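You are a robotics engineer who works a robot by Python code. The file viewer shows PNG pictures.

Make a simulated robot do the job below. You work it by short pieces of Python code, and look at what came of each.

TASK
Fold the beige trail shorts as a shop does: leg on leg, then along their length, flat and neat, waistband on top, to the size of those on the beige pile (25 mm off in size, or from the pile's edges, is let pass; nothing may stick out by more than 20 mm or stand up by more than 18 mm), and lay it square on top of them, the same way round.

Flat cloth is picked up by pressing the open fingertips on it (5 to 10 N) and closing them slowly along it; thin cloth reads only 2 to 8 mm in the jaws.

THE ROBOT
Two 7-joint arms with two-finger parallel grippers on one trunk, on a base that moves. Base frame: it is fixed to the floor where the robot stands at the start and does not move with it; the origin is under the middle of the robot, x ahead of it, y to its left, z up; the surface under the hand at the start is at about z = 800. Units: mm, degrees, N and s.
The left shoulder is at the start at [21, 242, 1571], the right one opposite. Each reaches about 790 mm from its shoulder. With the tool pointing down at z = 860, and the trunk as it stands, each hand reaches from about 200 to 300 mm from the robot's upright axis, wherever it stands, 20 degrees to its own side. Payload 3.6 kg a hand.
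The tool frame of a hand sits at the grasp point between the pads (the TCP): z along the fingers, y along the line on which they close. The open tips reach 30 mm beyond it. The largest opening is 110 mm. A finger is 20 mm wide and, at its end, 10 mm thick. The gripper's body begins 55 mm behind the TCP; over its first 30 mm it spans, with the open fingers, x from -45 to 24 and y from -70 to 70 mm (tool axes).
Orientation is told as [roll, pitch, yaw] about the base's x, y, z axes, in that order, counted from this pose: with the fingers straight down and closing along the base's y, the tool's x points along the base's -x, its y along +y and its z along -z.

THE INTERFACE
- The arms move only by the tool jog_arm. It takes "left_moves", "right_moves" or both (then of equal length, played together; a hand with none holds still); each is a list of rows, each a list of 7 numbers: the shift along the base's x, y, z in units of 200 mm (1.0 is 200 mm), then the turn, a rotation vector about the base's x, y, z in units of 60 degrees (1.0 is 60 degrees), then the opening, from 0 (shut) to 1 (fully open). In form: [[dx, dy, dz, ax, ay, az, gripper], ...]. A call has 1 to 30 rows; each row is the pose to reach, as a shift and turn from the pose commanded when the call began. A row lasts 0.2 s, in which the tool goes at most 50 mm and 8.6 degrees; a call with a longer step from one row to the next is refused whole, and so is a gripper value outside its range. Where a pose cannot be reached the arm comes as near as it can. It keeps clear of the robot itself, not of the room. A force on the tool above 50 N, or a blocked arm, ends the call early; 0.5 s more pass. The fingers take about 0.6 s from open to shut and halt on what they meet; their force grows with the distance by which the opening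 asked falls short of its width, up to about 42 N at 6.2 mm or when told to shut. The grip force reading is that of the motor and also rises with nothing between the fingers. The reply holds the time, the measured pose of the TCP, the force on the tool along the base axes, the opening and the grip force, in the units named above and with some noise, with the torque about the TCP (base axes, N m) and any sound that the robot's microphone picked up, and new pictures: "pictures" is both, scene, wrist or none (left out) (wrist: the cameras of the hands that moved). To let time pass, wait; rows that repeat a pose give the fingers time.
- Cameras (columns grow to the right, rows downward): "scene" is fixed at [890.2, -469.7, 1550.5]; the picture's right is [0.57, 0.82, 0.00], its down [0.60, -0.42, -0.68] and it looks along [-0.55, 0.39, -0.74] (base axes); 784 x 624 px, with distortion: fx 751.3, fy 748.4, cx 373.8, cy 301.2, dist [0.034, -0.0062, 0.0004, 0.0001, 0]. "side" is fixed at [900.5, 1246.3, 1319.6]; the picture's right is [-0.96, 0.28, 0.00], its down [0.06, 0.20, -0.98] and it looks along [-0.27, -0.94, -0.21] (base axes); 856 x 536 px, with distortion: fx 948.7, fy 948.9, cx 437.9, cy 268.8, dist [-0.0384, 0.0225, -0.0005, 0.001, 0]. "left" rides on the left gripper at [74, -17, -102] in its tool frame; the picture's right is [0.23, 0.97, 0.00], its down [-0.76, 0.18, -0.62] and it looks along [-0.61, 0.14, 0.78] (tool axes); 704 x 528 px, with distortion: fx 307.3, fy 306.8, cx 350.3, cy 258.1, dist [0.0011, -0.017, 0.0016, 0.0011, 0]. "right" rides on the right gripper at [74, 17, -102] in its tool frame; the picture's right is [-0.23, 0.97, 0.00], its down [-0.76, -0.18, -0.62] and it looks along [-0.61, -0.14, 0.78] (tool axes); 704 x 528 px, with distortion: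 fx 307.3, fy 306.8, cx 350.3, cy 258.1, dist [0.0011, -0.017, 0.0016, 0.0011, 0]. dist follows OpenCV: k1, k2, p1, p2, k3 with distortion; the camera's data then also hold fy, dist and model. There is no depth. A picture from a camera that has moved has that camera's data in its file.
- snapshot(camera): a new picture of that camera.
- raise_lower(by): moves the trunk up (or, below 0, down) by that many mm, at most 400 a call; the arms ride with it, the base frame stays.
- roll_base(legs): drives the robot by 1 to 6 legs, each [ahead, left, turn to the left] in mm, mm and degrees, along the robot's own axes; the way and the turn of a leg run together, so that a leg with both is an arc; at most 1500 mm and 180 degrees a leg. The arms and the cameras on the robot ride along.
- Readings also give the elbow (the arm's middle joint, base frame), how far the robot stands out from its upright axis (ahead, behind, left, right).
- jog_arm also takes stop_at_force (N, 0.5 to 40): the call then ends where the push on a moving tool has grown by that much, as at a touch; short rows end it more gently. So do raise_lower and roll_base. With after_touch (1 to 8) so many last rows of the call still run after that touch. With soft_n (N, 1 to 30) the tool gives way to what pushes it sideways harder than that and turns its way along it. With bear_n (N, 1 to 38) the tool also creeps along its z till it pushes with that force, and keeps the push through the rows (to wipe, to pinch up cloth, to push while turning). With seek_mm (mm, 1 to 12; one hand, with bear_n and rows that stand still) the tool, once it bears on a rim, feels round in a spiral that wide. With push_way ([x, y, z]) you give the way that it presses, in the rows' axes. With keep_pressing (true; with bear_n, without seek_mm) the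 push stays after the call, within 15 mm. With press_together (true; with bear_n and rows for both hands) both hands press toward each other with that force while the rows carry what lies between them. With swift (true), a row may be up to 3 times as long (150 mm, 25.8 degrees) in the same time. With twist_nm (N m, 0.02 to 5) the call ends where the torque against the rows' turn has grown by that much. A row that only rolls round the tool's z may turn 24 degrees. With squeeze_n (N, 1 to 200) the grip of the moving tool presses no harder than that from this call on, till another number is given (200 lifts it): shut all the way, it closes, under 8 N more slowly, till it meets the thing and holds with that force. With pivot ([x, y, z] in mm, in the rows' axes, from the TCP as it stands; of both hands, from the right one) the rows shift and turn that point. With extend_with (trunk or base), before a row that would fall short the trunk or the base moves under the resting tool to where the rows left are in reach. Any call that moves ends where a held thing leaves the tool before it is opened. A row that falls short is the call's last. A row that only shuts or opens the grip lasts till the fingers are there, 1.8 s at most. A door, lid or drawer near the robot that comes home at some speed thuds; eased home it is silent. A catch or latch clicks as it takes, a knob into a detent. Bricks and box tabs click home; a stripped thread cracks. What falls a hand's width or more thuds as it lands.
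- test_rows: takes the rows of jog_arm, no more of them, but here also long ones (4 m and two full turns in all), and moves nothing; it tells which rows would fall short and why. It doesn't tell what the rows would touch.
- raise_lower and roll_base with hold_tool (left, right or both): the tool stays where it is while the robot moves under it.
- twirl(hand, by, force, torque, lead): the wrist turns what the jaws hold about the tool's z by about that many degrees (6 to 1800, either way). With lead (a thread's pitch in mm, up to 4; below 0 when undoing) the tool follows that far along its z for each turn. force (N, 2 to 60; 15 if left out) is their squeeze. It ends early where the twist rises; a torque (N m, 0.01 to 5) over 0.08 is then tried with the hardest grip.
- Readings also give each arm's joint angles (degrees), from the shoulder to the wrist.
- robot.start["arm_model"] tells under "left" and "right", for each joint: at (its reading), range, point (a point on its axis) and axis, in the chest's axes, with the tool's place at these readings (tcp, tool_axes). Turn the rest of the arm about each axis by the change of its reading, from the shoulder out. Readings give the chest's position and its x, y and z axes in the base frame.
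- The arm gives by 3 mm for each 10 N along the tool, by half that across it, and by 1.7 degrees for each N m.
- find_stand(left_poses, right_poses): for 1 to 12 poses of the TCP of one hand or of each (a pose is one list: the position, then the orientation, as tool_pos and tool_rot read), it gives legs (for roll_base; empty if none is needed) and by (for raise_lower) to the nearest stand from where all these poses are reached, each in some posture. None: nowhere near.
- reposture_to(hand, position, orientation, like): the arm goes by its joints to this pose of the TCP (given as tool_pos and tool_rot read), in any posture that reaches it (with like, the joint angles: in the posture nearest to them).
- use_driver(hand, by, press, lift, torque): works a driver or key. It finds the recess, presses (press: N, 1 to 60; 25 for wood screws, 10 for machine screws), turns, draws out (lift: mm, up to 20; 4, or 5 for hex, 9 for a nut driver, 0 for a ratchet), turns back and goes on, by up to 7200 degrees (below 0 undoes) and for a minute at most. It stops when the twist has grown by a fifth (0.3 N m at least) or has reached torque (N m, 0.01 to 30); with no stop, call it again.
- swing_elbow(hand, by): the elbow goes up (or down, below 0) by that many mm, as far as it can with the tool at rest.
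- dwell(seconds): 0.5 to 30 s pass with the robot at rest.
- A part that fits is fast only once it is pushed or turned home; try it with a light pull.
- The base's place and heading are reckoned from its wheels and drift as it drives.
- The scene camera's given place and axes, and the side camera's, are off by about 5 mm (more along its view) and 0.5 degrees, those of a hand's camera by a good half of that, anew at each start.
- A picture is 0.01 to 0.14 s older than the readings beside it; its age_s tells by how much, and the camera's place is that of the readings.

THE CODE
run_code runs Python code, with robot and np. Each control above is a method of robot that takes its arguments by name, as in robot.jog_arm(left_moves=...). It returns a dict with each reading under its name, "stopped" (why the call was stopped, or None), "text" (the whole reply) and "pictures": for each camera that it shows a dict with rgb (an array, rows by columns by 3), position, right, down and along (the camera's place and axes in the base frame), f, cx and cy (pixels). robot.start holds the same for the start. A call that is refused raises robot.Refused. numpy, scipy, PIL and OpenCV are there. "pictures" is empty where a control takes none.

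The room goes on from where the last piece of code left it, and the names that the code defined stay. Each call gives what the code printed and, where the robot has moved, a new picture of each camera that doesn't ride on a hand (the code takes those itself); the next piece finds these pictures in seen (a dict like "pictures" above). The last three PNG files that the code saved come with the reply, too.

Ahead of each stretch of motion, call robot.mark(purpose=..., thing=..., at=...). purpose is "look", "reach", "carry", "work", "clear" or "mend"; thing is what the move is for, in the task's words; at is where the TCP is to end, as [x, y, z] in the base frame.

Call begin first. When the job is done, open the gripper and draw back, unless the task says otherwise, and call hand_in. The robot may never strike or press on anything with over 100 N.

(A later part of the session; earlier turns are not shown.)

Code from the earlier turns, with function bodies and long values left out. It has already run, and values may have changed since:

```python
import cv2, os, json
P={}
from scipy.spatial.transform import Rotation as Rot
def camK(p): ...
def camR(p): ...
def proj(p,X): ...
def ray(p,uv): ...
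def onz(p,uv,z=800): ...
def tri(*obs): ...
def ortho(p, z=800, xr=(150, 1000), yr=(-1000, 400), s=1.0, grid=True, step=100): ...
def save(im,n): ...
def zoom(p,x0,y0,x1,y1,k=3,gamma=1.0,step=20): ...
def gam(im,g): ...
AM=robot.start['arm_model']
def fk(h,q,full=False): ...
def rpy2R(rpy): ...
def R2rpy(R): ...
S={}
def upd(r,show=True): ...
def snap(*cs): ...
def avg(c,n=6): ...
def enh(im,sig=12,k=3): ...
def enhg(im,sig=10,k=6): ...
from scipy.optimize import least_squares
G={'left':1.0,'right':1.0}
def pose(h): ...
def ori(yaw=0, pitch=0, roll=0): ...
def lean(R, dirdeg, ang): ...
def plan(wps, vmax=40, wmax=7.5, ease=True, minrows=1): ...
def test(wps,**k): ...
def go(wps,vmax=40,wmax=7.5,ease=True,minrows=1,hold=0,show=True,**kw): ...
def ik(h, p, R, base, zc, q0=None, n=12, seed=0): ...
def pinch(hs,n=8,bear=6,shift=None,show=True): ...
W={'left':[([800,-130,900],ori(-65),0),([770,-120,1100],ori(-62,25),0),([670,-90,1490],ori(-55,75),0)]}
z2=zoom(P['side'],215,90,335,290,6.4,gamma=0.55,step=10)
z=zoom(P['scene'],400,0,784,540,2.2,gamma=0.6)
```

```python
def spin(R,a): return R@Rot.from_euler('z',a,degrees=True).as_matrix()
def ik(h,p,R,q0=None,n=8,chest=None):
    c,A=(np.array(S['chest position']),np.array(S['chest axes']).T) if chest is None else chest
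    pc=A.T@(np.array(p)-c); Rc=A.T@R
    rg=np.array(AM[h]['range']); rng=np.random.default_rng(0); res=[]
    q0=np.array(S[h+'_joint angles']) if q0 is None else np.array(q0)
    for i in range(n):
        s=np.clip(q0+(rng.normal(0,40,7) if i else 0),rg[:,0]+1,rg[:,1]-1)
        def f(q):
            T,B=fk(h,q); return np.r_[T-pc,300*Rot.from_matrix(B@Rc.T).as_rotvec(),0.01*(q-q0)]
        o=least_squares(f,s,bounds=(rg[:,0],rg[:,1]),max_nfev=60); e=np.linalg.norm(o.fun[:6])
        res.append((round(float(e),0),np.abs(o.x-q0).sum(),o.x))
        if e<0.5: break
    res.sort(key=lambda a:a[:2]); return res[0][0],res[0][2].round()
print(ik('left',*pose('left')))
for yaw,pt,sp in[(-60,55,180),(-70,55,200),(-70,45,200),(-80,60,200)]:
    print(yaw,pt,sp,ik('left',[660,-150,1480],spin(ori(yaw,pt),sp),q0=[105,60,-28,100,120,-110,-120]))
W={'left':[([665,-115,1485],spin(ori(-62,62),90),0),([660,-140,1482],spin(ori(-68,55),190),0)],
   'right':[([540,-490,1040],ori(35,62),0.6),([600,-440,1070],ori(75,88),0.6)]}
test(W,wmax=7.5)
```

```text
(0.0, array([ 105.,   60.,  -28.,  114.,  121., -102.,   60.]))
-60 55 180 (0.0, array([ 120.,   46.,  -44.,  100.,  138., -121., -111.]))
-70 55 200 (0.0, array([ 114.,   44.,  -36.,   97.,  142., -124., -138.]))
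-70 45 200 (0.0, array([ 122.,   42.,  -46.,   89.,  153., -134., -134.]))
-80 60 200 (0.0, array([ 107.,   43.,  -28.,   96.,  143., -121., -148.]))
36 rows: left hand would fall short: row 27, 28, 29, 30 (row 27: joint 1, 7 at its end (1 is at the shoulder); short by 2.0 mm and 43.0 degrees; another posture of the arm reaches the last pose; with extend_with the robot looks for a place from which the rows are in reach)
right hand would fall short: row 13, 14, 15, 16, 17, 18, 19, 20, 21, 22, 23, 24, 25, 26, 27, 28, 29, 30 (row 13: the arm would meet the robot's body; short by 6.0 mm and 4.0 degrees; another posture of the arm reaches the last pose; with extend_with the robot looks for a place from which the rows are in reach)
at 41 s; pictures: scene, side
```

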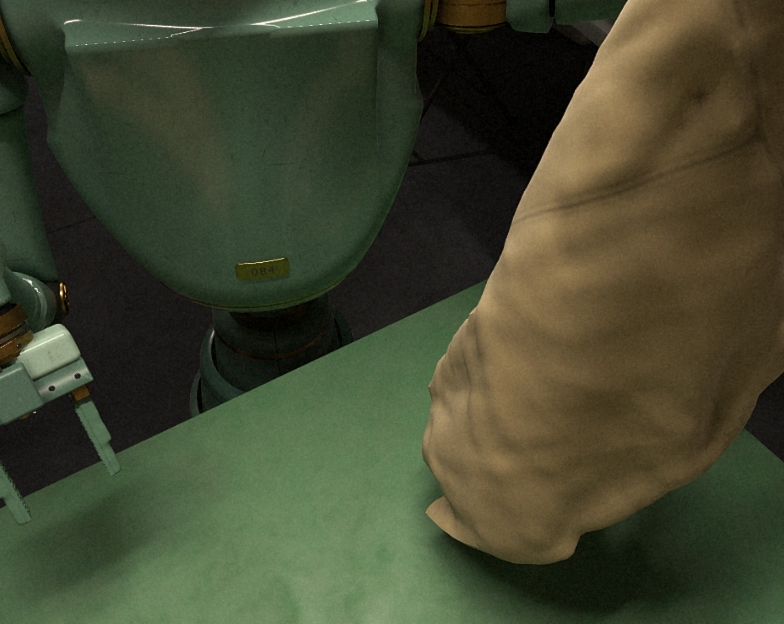

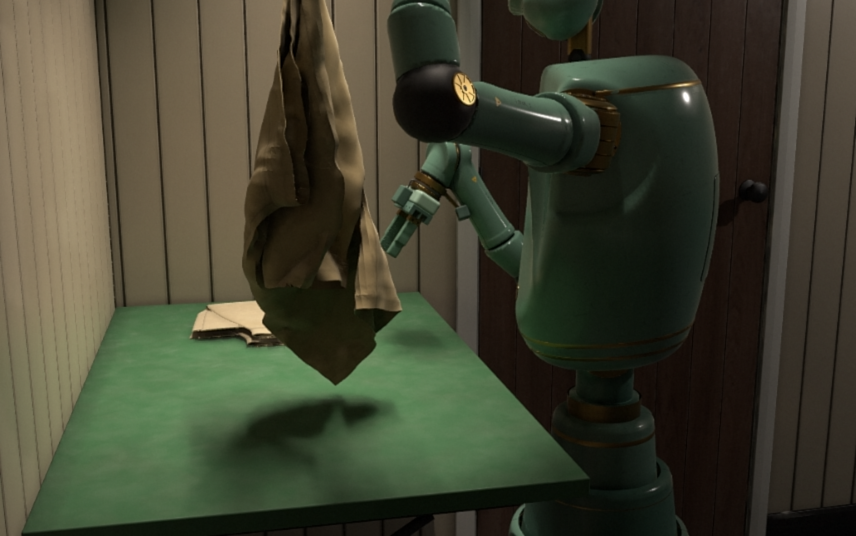

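```python
print(S['left_elbow'],S['right_elbow'])
for pos,yaw,pt,sp in [([670,-130,1480],-70,75,180),([670,-130,1480],-70,75,200),([700,-150,1480],-70,62,180),([700,-150,1470],-80,70,180),([670,-130,1480],-80,85,200)]:
    print(pos,yaw,pt,sp,end=' ')
    test({'left':[((np.array(pos)+pose('left')[0])/2,spin(ori((yaw-56)/2,(pt+75)/2),sp/2),0),(pos,spin(ori(yaw,pt),sp),0)]})
for wp in [[([600,-560,1080],ori(25,55),0.6),([620,-450,1090],ori(70,80),0.6)],
           [([600,-540,1120],ori(30,45),0.6),([620,-450,1120],ori(70,70),0.6)],
           [([580,-450,1090],ori(50,80),0.6)],
           [([560,-420,1090],ori(40,80),0.6)]]:
    print([w[0] for w in wp],ik('right',*wp[-1][:2]),end=' '); test({'right':wp})
```

```text
[600.9, 204.1, 1287.1] [190.0, -461.0, 931.1]
[670, -130, 1480] -70 75 180 33 rows: left hand would fall short: row 29, 30 (row 29: joint 1, 7 at its end (1 is at the shoulder); short by 2.0 mm and 27.0 degrees; another posture of the arm reaches the last pose; with extend_with the robot looks for a place from which the rows are in reach)
[670, -130, 1480] -70 75 200 37 rows: left hand would fall short: row 25, 26, 27, 28, 29, 30 (row 25: joint 1, 7 at its end (1 is at the shoulder); short by 1.0 mm and 25.0 degrees; another posture of the arm reaches the last pose; with extend_with the robot looks for a place from which the rows are in reach)
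[700, -150, 1480] -70 62 180 34 rows: left hand would fall short: row 29, 30 (row 29: joint 1, 7 at its end (1 is at the shoulder); short by 1.0 mm and 25.0 degrees; another posture of the arm reaches the last pose; with extend_with the robot looks for a place from which the rows are in reach)
[700, -150, 1470] -80 70 180 34 rows: left hand would fall short: row 28, 29 (row 28: joint 5, 7 at its end (1 is at the shoulder); short by 1.0 mm and 7.0 degrees; another posture of the arm reaches the last pose; with extend_with the robot looks for a place from which the rows are in reach)
[670, -130, 1480] -80 85 200 37 rows: left hand would fall short: row 24 (row 24: joint 1, 7 at its end (1 is at the shoulder); short by 1.0 mm and 5.0 degrees; another posture of the arm reaches the last pose; with extend_with the robot looks for a place from which the rows are in reach)
[[600, -560, 1080], [620, -450, 1090]] (21.0, array([ 47., -18.,  25.,  83., 164., 164.,  37.])) 15 rows: right hand would fall short: row 12, 13, 14, 15 (row 12: joint 5, 6 at its end (1 is at the shoulder); short by 4.0 mm and 2.0 degrees; another posture of the arm reaches the last pose; with extend_with the robot looks for a place from which the rows are in reach)
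[[600, -540, 1120], [620, -450, 1120]] (23.0, array([ 50., -13.,  16.,  86., 164., 164.,  45.])) 15 rows: right hand would fall short: row 12, 13, 14, 15 (row 12: joint 5, 6 at its end (1 is at the shoulder); short by 12.0 mm and 5.0 degrees; another posture of the arm reaches the last pose; with extend_with the robot looks for a place from which the rows are in reach)
[[580, -450, 1090]] (8.0, array([ 35., -23.,  28., 110., 164., 161.,  49.])) 12 rows: right hand would fall short: row 6, 7, 8, 9, 10, 11, 12 (row 6: the arm would meet the robot's body; short by 9.0 mm and 4.0 degrees; another posture of the arm reaches the last pose; with extend_with the robot looks for a place from which the rows are in reach)
[[560, -420, 1090]] (44.0, array([ 29., -23.,  22., 124., 164., 157.,  62.])) 11 rows: right hand would fall short: row 5, 6, 7, 8, 9, 10, 11 (row 5: the arm would meet the robot's body; short by 18.0 mm and 7.0 degrees; another posture of the arm reaches the last pose; with extend_with the robot looks for a place from which the rows are in reach)
at 45 s; pictures: scene, side
```

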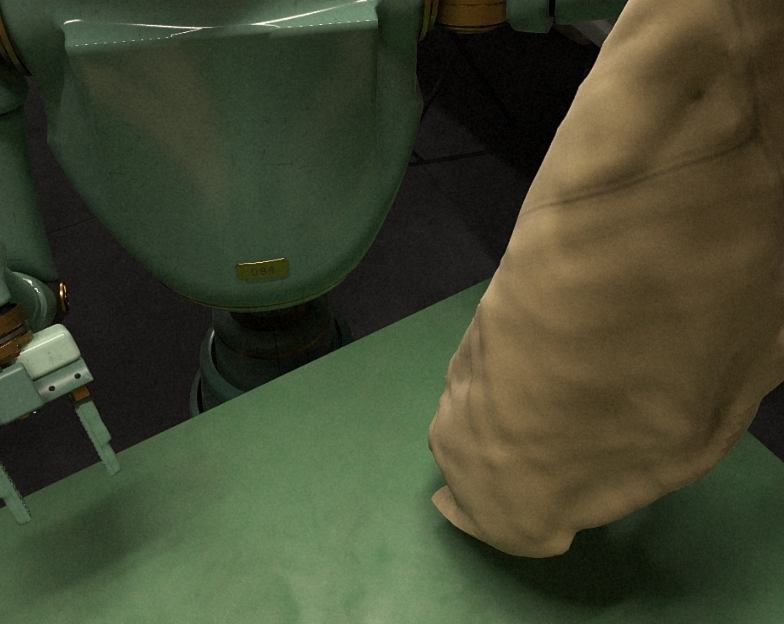

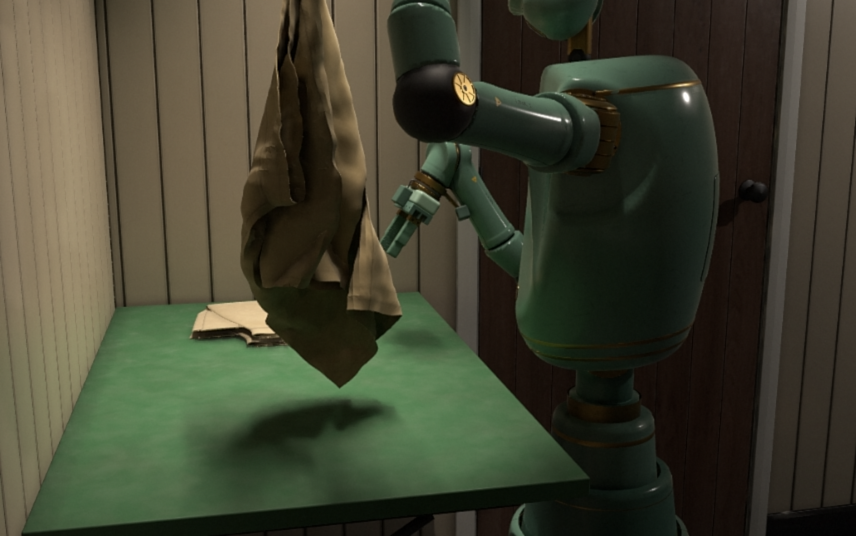

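```python
def iks(h,p,R,chest=None,n=30):
    c,A=(np.array(S['chest position']),np.array(S['chest axes']).T) if chest is None else chest
    pc=A.T@(np.array(p)-c); Rc=A.T@R
    rg=np.array(AM[h]['range']); mid=rg.mean(1); half=(rg[:,1]-rg[:,0])/2; rng=np.random.default_rng(1); out=[]
    for i in range(n):
        s=mid+half*rng.uniform(-.8,.8,7); s[:4]=[50,30,(-30 if h=='left' else 30),80]
        def f(q):
            T,B=fk(h,q); return np.r_[T-pc,300*Rot.from_matrix(B@Rc.T).as_rotvec(),1.0*((q-mid)/half)**3]
        o=least_squares(f,s,bounds=(rg[:,0],rg[:,1]),max_nfev=50); e=np.linalg.norm(o.fun[:6])
        if e<2 and not any(np.abs(o.x-q).max()<25 for q in out): out.append(o.x)
    return [q.round().astype(int).tolist() for q in out]
def chest_at(x,y,hd,z=1237,bow=6.1,fw=37):
    Rz=Rot.from_euler('z',hd,degrees=True).as_matrix()
    return np.array([x,y,z])+Rz@[fw,0,0], Rz@Rot.from_euler('y',bow,degrees=True).as_matrix()
print(AM['right']['axis'][5], fk('right',[0]*7,True)[3])
c0=chest_at(190,-160,0)
for nm,p,R,c in[('pre',[600,-440,1080],ori(75,88),None),('grasp',[650,-200,1110],ori(75,88),None),('grasp30',[650,-200,1110],ori(30,88),None),
              ('hang',[860,-350,1280],ori(0,60),c0),('hang90',[860,-350,1280],lean(ori(90),0,50),c0),('table',[470,-350,835],ori(0,0),c0),('table90',[470,-350,835],ori(90,0),c0),('tablefar',[760,-350,835],ori(0,0),c0)]:
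    print(nm,iks('right',p,R,c,n=14))
```

```text
[0.7642, 0.4038, -0.5029] [[ 0.  -1.   0. ]
 [-1.   0.  -0. ]
 [ 0.  -0.  -1. ]
 [ 0.  -1.   0. ]
 [ 0.  -0.  -1. ]
 [ 0.  -0.9 -0.5]
 [ 0.   0.  -1. ]]
pre [[61, 39, -62, 82, -50, 75, 71], [89, 41, -108, 82, -152, -69, -96], [41, 16, -16, 83, 144, -105, -34], [44, 24, -28, 82, -87, 94, 80]]
grasp [[70, 13, -76, 86, -48, 37, 93], [94, 12, -109, 86, -139, -35, -119], [51, 3, -49, 86, 121, -60, -42], [52, 4, -51, 86, -89, 58, 105]]
grasp30 [[54, 10, -73, 112, 5, -46, 67], [34, 0, -53, 112, 21, -47, 27]]
hang [[73, 6, -17, 88, 46, -114, 54], [71, -8, 0, 88, 134, 114, 143]]
hang90 [[121, 32, -98, 79, -131, 78, 121], [102, 30, -68, 79, 83, -97, -15], [87, 19, -39, 79, 71, -115, -20], [78, -4, -5, 79, 134, 126, 51]]
table [[1, 24, -27, 129, 79, -146, 97], [-8, -4, -9, 129, 107, 156, 118], [73, 48, -113, 129, -154, 84, -114]]
table90 [[8, 33, -37, 129, 80, -136, 11], [-7, 1, -11, 129, 110, 157, 33], [58, 51, -96, 129, -160, 95, 145]]
tablefar [[54, 13, -43, 56, 74, -110, 60], [47, -10, 9, 56, 126, 118, 139], [82, 20, -109, 56, -108, 74, -163]]
at 45 s; pictures: none, as the robot has not moved
```

```python
def tcpw(h,q):
    T,B=fk(h,q); c,A=np.array(S['chest position']),np.array(S['chest axes']).T; return A@T+c
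pre=[590,-440,1060]; Rpre=ori(68,85)
e,qg=ik('right',pre,Rpre,q0=[41,16,-16,83,135,-105,-34]); print(e,qg)
q0=np.array(S['right_joint angles'])
for u in np.linspace(0,1,9): print(tcpw('right',q0+(qg-q0)*u))
robot.mark(purpose='reach',thing='beige trail shorts',at=pre)
r=upd(robot.reposture_to(hand='right',position=pre,orientation=R2rpy(Rpre).tolist(),like=qg.tolist()))
snap('right'); save(cv2.resize(gam(P['right']['rgb'][:350],0.7),None,fx=2,fy=2),'a.png')
```

```text
0.0 [  34.   16.  -12.   91.  134. -100.  -34.]
[ 470.6 -500.3 1004.8]
[ 509.7 -588.3 1027.6]
[ 545.  -646.3 1083.5]
[ 577.  -660.8 1151.8]
[ 603.9 -631.8 1207.8]
[ 622.  -572.3 1230.7]
[ 626.9 -504.6 1210.2]
[ 616.  -453.8 1149.3]
[ 590.2 -440.  1063.2]
stopped None t 49.8
left [670.6, -89.8, 1486.9] [1.1, -74.9, -56.3] F [1.3, -1.2, -2.8] w 3.0 g 42.2 q [105.5, 60.3, -28.4, 114.2, 121.0, -101.7, 59.7]
right [590.2, -440.0, 1060.3] [-1.7, -85.0, 69.7] F [0.2, -2.5, 1.9] w 64.8 g 0.1 q [49.0, 39.4, -48.6, 91.0, 153.8, -67.7, -60.7]
base [190.8, -160.1, -24.9] chest [223.8, -177.7, 1236.8]
at 50 s; pictures: scene, side, a.png
```

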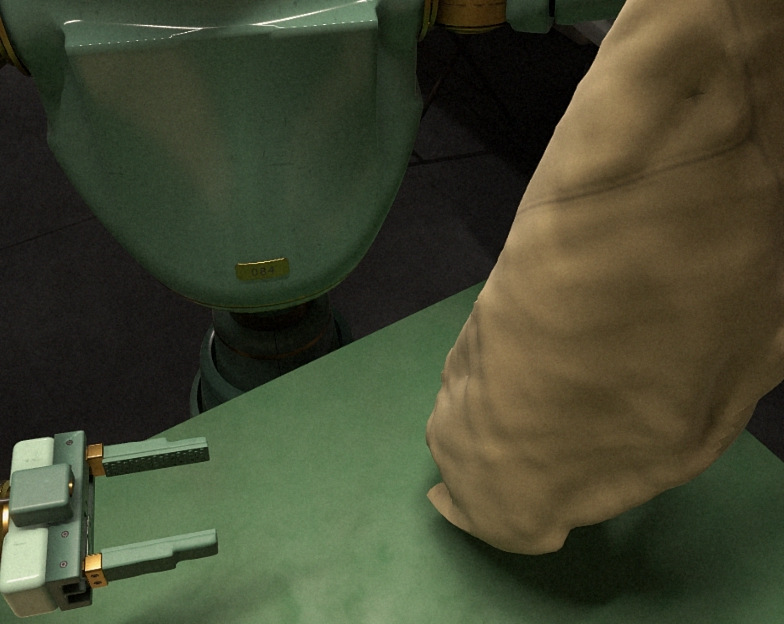

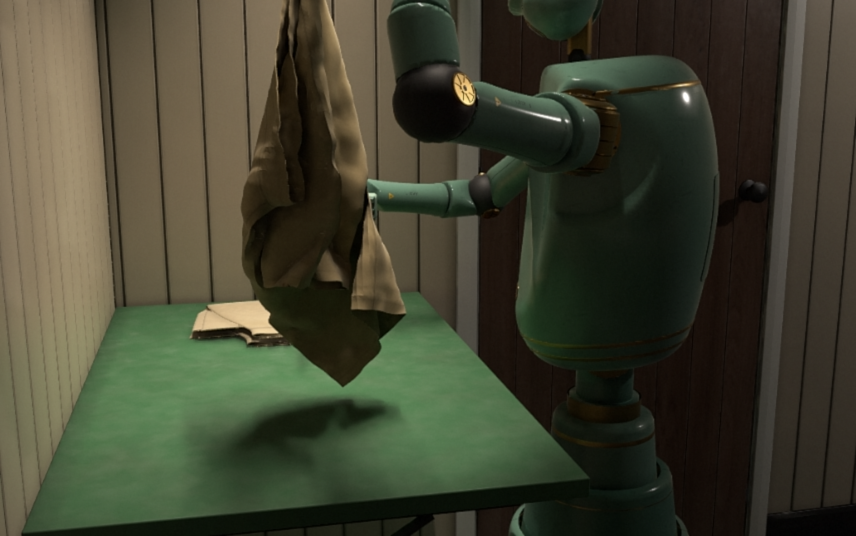

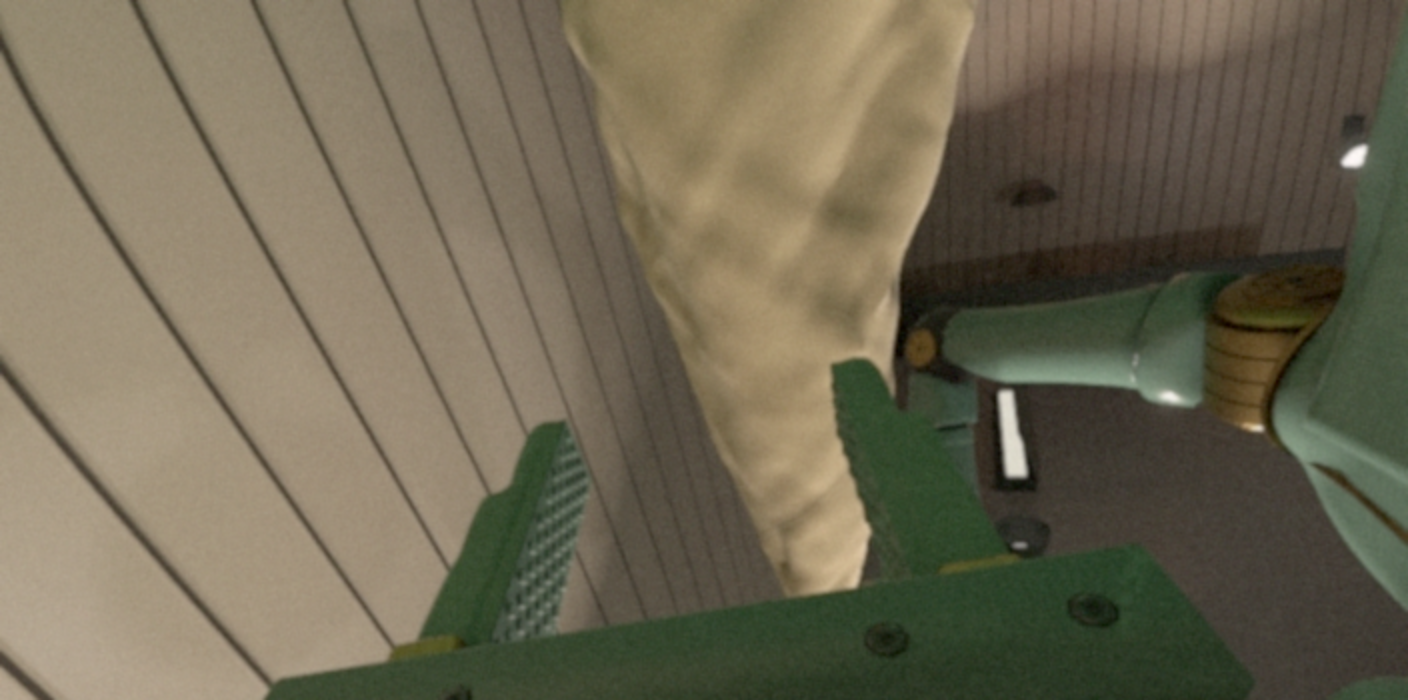

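```python
def mkspin(pos,yaw,pt,sp):
    return {'left':[((np.array(pos)+pose('left')[0])/2,spin(ori((yaw-56)/2,(pt+75)/2),sp/2),0),(pos,spin(ori(yaw,pt),sp),0)]}
ok=None
for cand in [([680,-130,1478],-80,80,170),([680,-130,1478],-80,85,160),([680,-130,1478],-75,75,150),([680,-130,1478],-70,75,140)]:
    W=mkspin(*cand)
    if 'every row' in test(W,wmax=8.3,ease=False)['text']: ok=cand;break
print(ok)
if ok:
    robot.mark(purpose='work',thing='beige trail shorts',at=ok[0])
    r=go(W,wmax=8.3,ease=False)
    upd(robot.dwell(seconds=2),False)
    snap('right','left'); save(cv2.resize(gam(P['right']['rgb'][:350],0.8),None,fx=2,fy=2),'a.png'); save(cv2.resize(gam(P['left']['rgb'][:350],0.8),None,fx=2,fy=2),'b.png')
```

```text
22 rows: every row is in reach
([680, -130, 1478], -80, 80, 170)
stopped None t 55.2
left [679.5, -129.5, 1478.7] [44.8, 75.5, 145.8] F [1.0, -1.1, -3.2] w 3.0 g 41.9 q [88.1, 26.5, 6.1, 105.0, 130.9, -130.5, -114.8]
right [590.0, -439.6, 1060.2] [-1.5, -85.0, 69.5] F [0.4, -2.3, 1.9] w 64.8 g 0.0 q [49.1, 39.5, -48.6, 91.3, 153.7, -67.5, -60.6]
base [190.8, -160.1, -24.9] chest [224.2, -177.9, 1235.9]
at 57 s; pictures: scene, side, a.png, b.png
```

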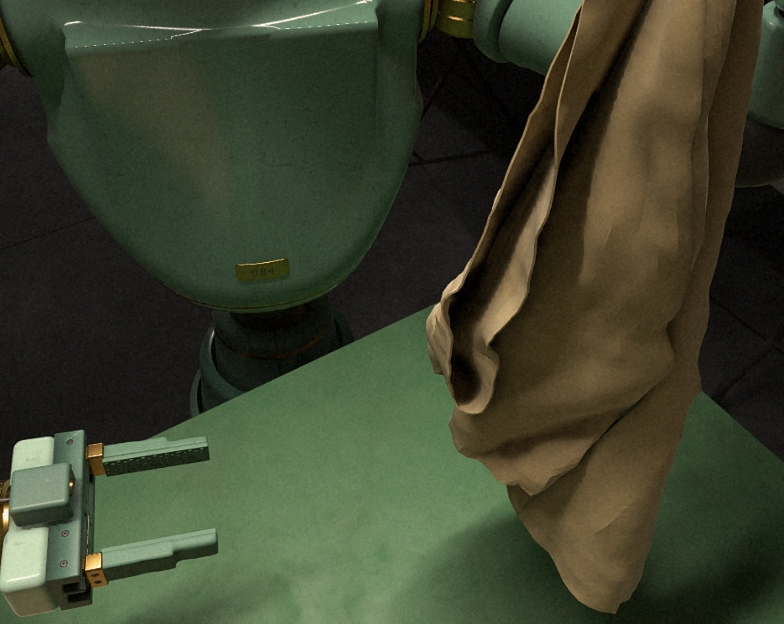

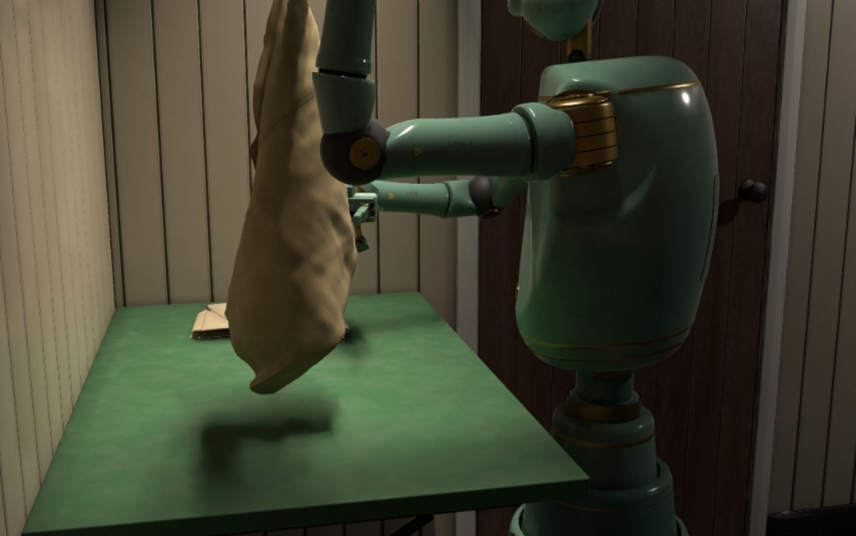

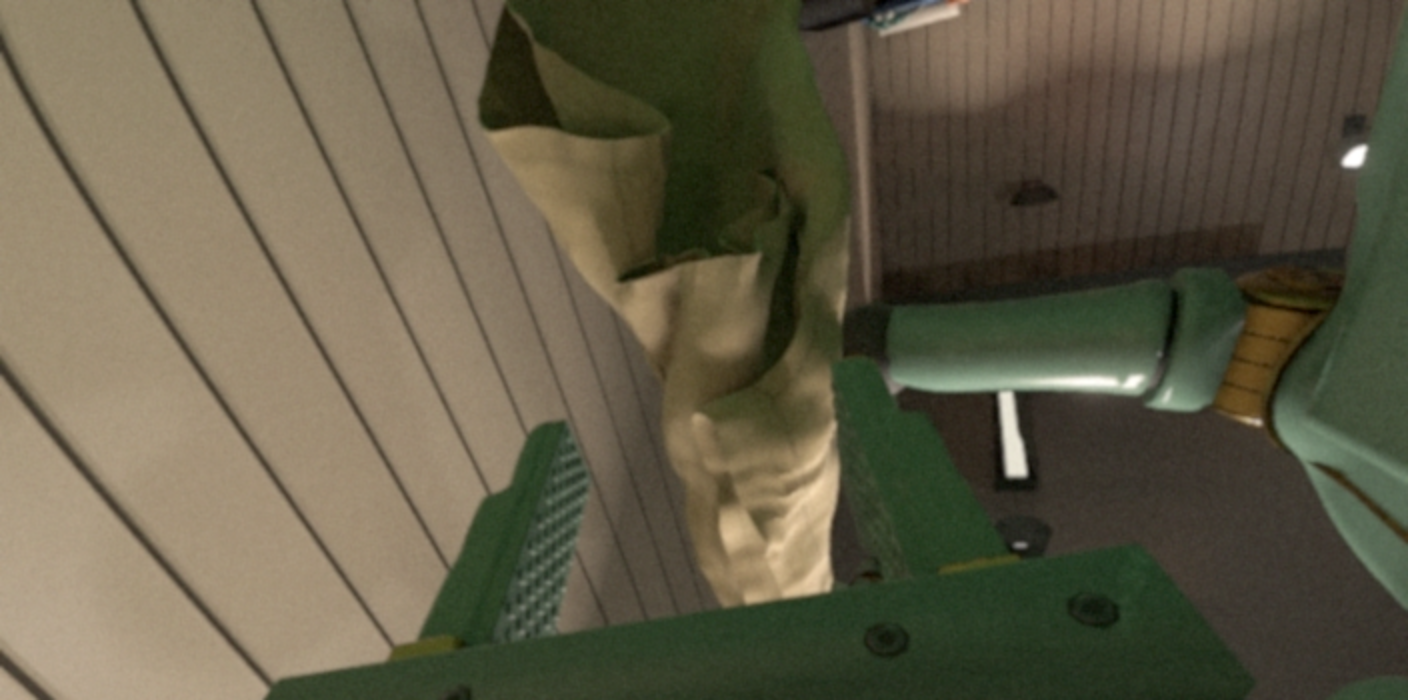

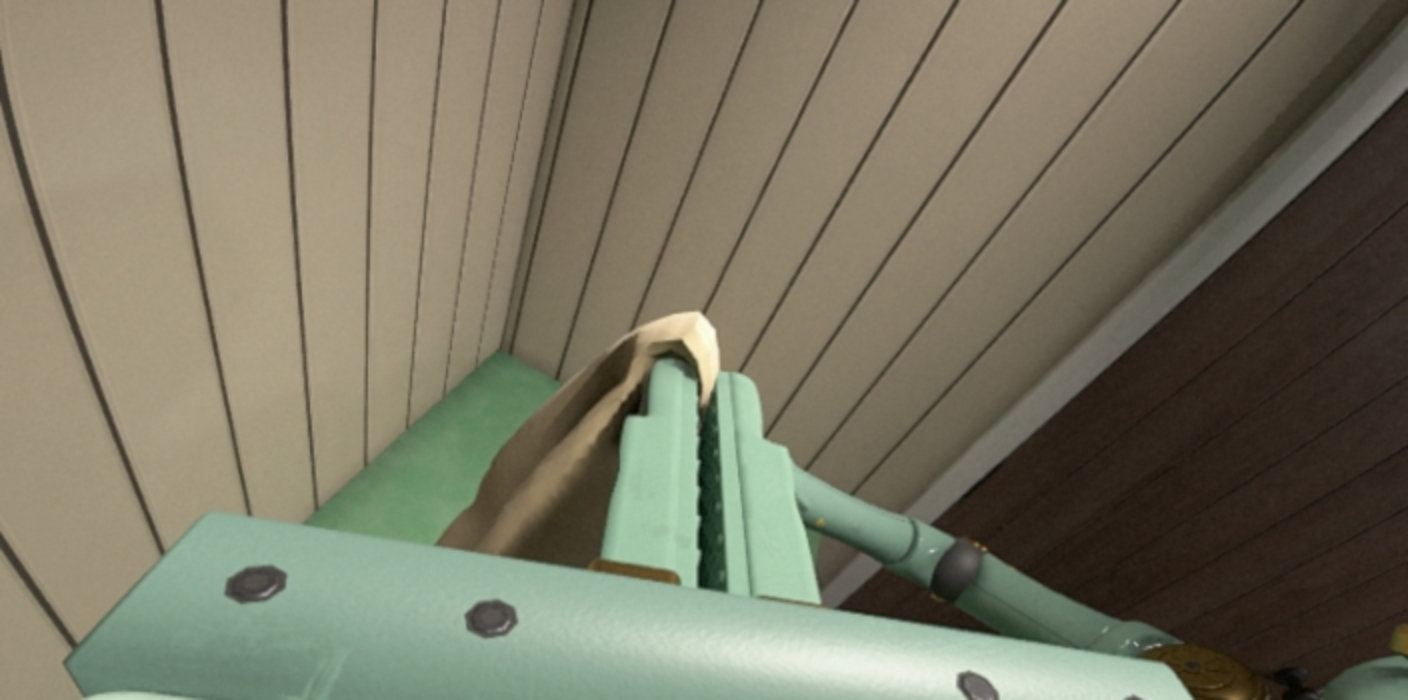

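```python
upd(robot.dwell(seconds=6),False)
ims=[]
for i in range(4):
    snap('scene','right'); ims.append(np.vstack([zoom(P['scene'],400,250,560,480,2.5,gamma=0.7),zoom(P['right'],290,110,450,300,2.5,gamma=0.7)]))
    robot.dwell(seconds=0.5)
save(np.hstack(ims),'a.png')
snap('scene','right','side')
save(np.hstack([zoom(P['scene'],400,250,560,480,4.5,gamma=0.7,step=10)[:1000],zoom(P['right'],290,110,450,300,5.5,gamma=0.7,step=10)[:1000]]),'b.png')
```

```text
at 68 s; pictures: scene, side, a.png, b.png
```

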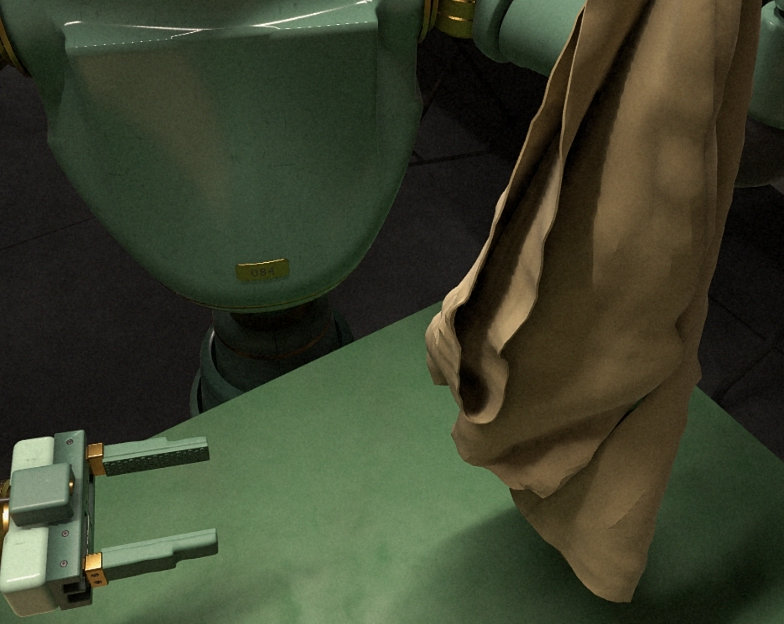

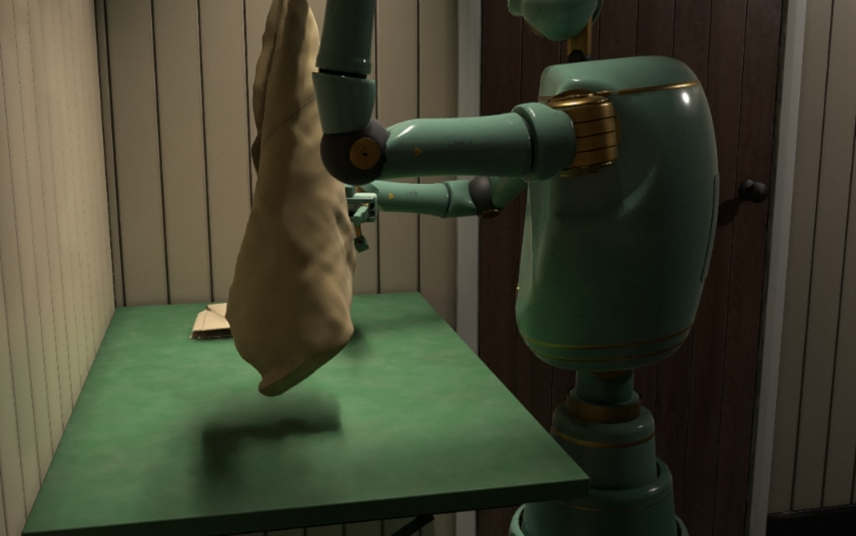

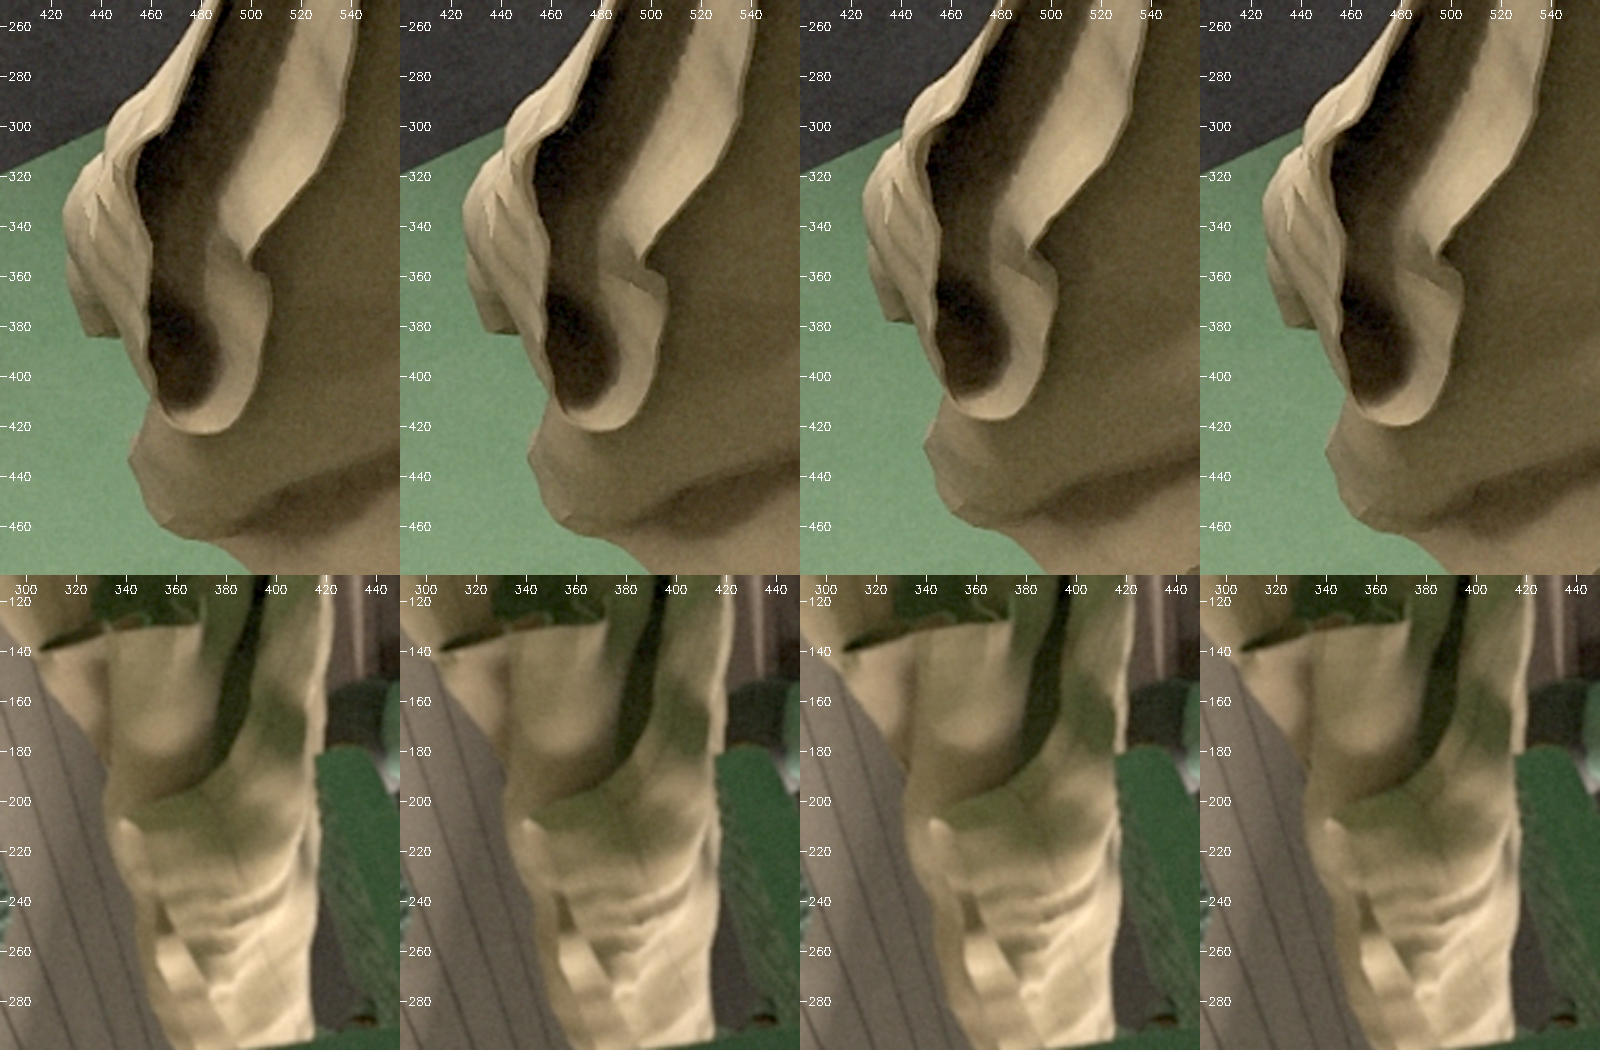

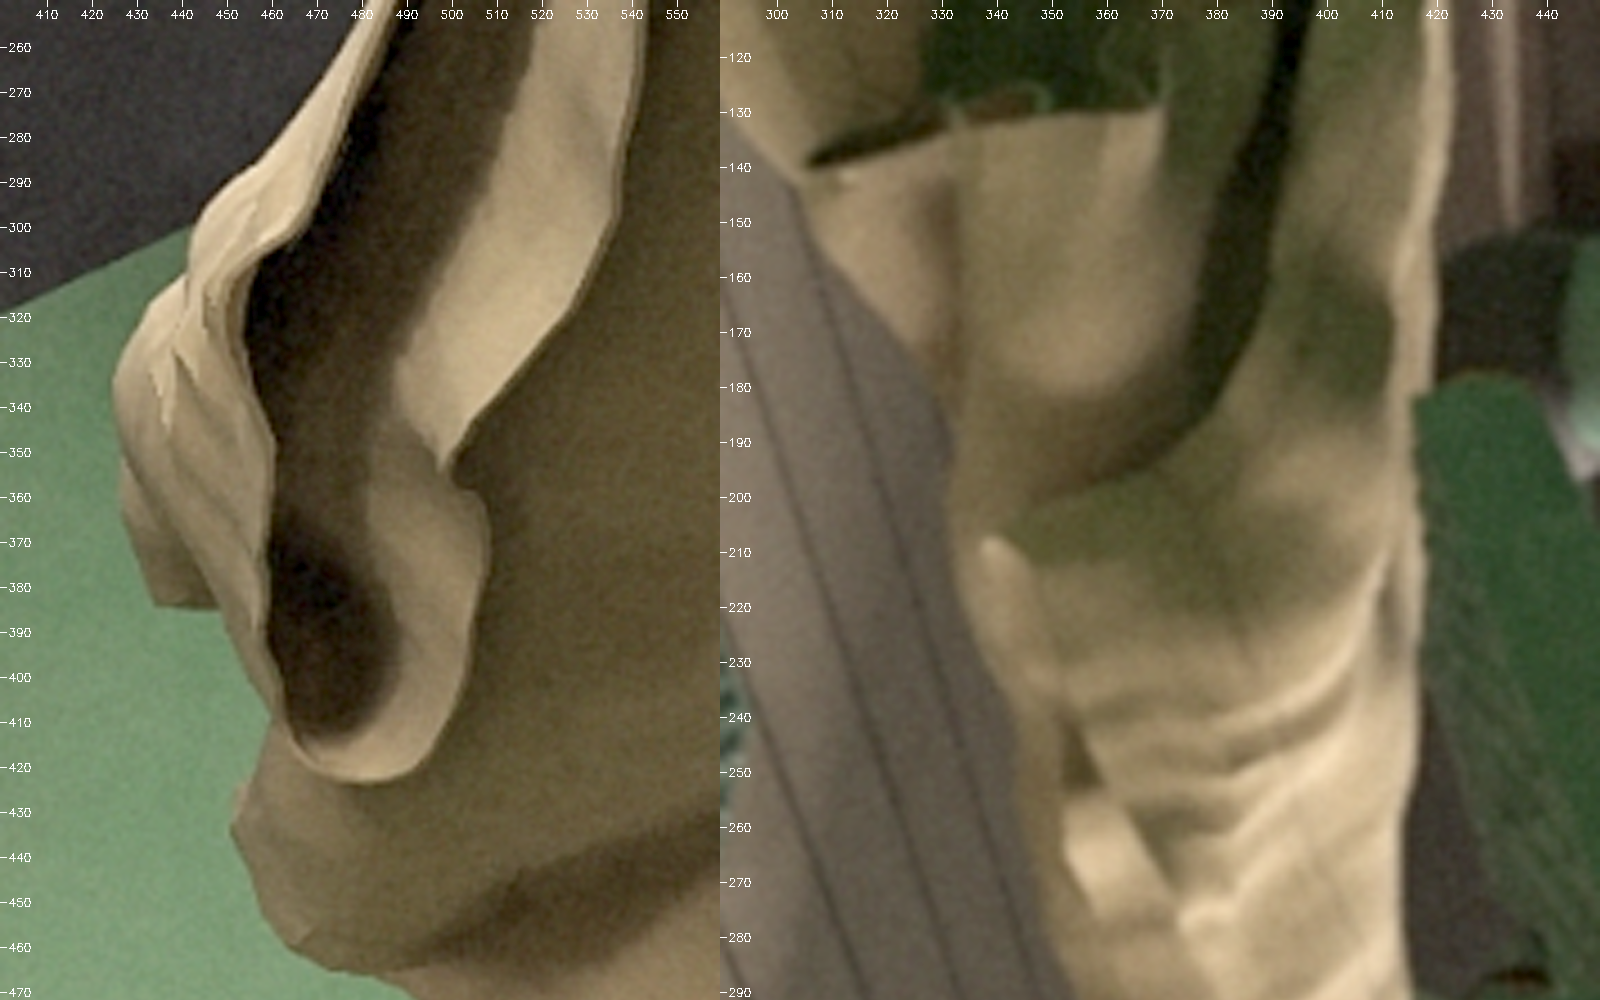

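```python
for nm,a,b in[('bottom',(480,423),(338,207)),('outer edge low',(462,405),(346,213)),('outer mid',(460,348),(353,243)),('outer hi',(455,308),(366,258)),('inner notch',(498,355),(351,248)),('inner',(506,375),(340,228)),('bulge',(425,337),(408,218))]:
    print(nm,tri((P['scene'],a),(P['right'],b)))
# epipolar lines of scene points in the right picture
im=zoom(P['right'],290,150,450,300,7,gamma=0.7,step=10)
for a,col in[((480,423),(255,0,0)),((462,405),(0,255,0)),((460,348),(0,0,255)),((455,308),(255,255,0)),((498,355),(255,0,255)),((537,300),(0,255,255)),((425,337),(255,255,255))]:
    v=ray(P['scene'],a)[0]; ts=np.arange(480,680,10); X=P['scene']['position']+ts[:,None]*v; uv=(proj(P['right'],X)-[290,150]+.5)*7
    for t,u in zip(ts,uv):
        cv2.circle(im,tuple(u.astype(int).tolist()),2,col,-1)
        if t%40==0: cv2.putText(im,str(t),tuple((u+3).astype(int).tolist()),0,0.4,col,1)
save(im,'a.png')
```

```text
bottom (array([ 703.1, -254.1, 1131. ]), [array([-0.5, -1.8]), array([-1. , -0.4])])
outer edge low (array([ 690.3, -258.8, 1137.1]), [array([0.4, 1. ]), array([0.6, 0.2])])
outer mid (array([ 685.6, -257.8, 1181.2]), [array([ 5. , 11.7]), array([6. , 2.7])])
outer hi (array([ 674.9, -254.5, 1206. ]), [array([ 6.5, 12.6]), array([6.3, 3.3])])
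inner notch (array([ 702.5, -246.7, 1193.2]), [array([1. , 2.2]), array([1.1, 0.4])])
inner (array([ 709.7, -240.7, 1169.3]), [array([3.2, 9. ]), array([4.5, 1.7])])
bulge (array([ 629.5, -247.2, 1147.8]), [array([-3.8, -6.6]), array([-4.4, -2.3])])
at 68 s; pictures: a.png
```

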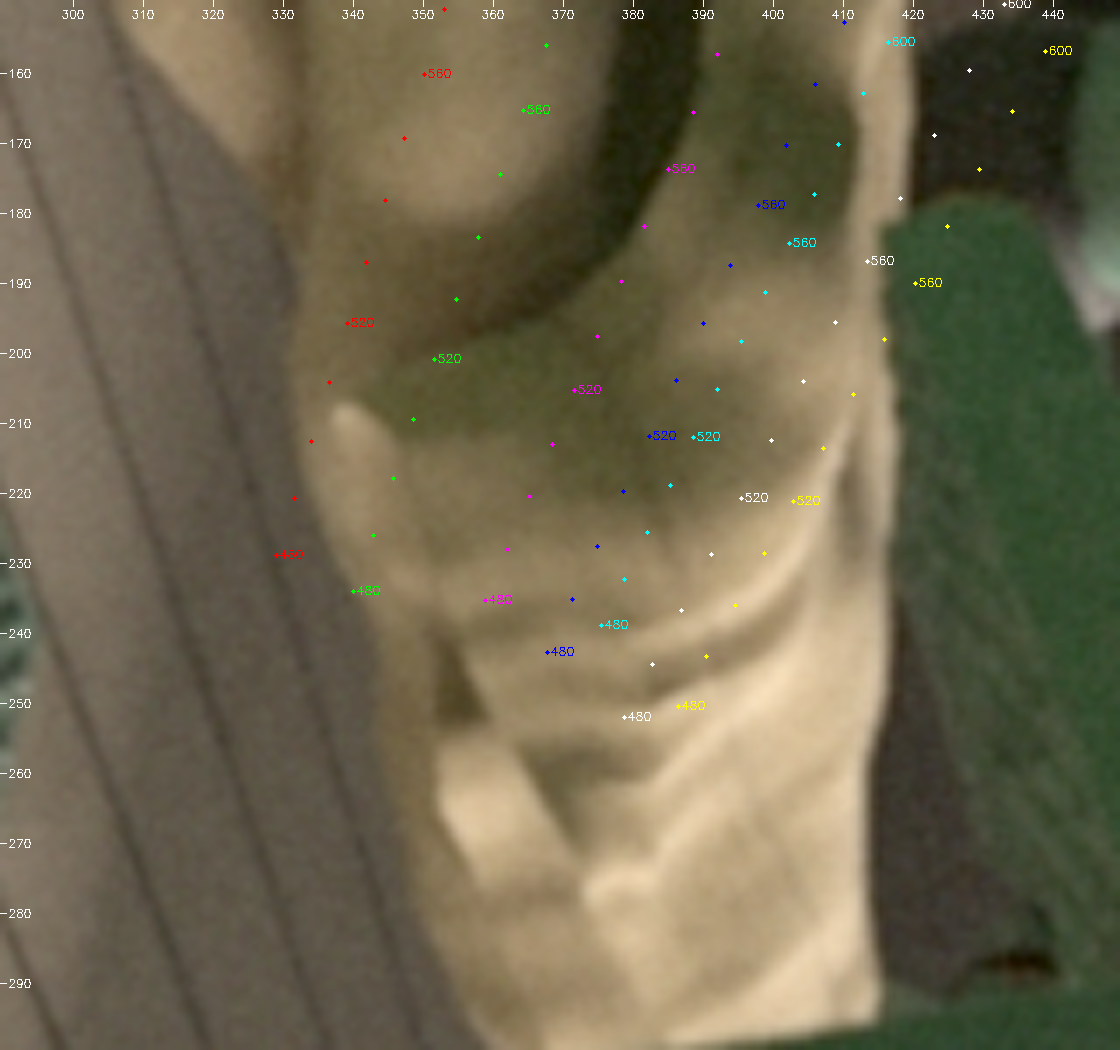

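```python
for sp,yaw in[(212,-90),(205,-90),(200,-85)]:
    W={'left':[([680,-120,1478],spin(ori(yaw,80),sp),0)],'right':[([615,-385,1110],ori(90,90),0.62)]}
    if 'every row' in test(W,wmax=5)['text']: break
else: raise SystemExit
print(sp,yaw)
robot.mark(purpose='reach',thing='beige trail shorts',at=[615,-385,1110])
r=go(W,wmax=4,vmax=15)
upd(robot.dwell(seconds=5),False)
snap('scene','right')
save(np.hstack([zoom(P['scene'],300,150,560,450,3.2,gamma=0.7,step=10)[:950],zoom(P['right'],220,30,500,300,3.6,gamma=0.7,step=10)[:950]]),'b.png')
```

```text
11 rows: every row is in reach
212 -90
stopped None t 71.3
left [680.9, -119.5, 1478.5] [-71.5, 56.7, 15.3] F [1.0, -1.0, -3.3] w 2.7 g 42.1 q [89.3, 20.3, 13.6, 98.1, 145.1, -144.9, -153.2]
right [615.1, -385.0, 1109.6] [65.6, -89.7, 24.4] F [-0.3, -2.6, 2.0] w 67.8 g 0.1 q [54.5, 15.4, -34.9, 71.8, 159.6, -106.4, -39.2]
base [190.8, -160.0, -24.9] chest [224.1, -177.4, 1237.1]
at 76 s; pictures: scene, side, b.png
```

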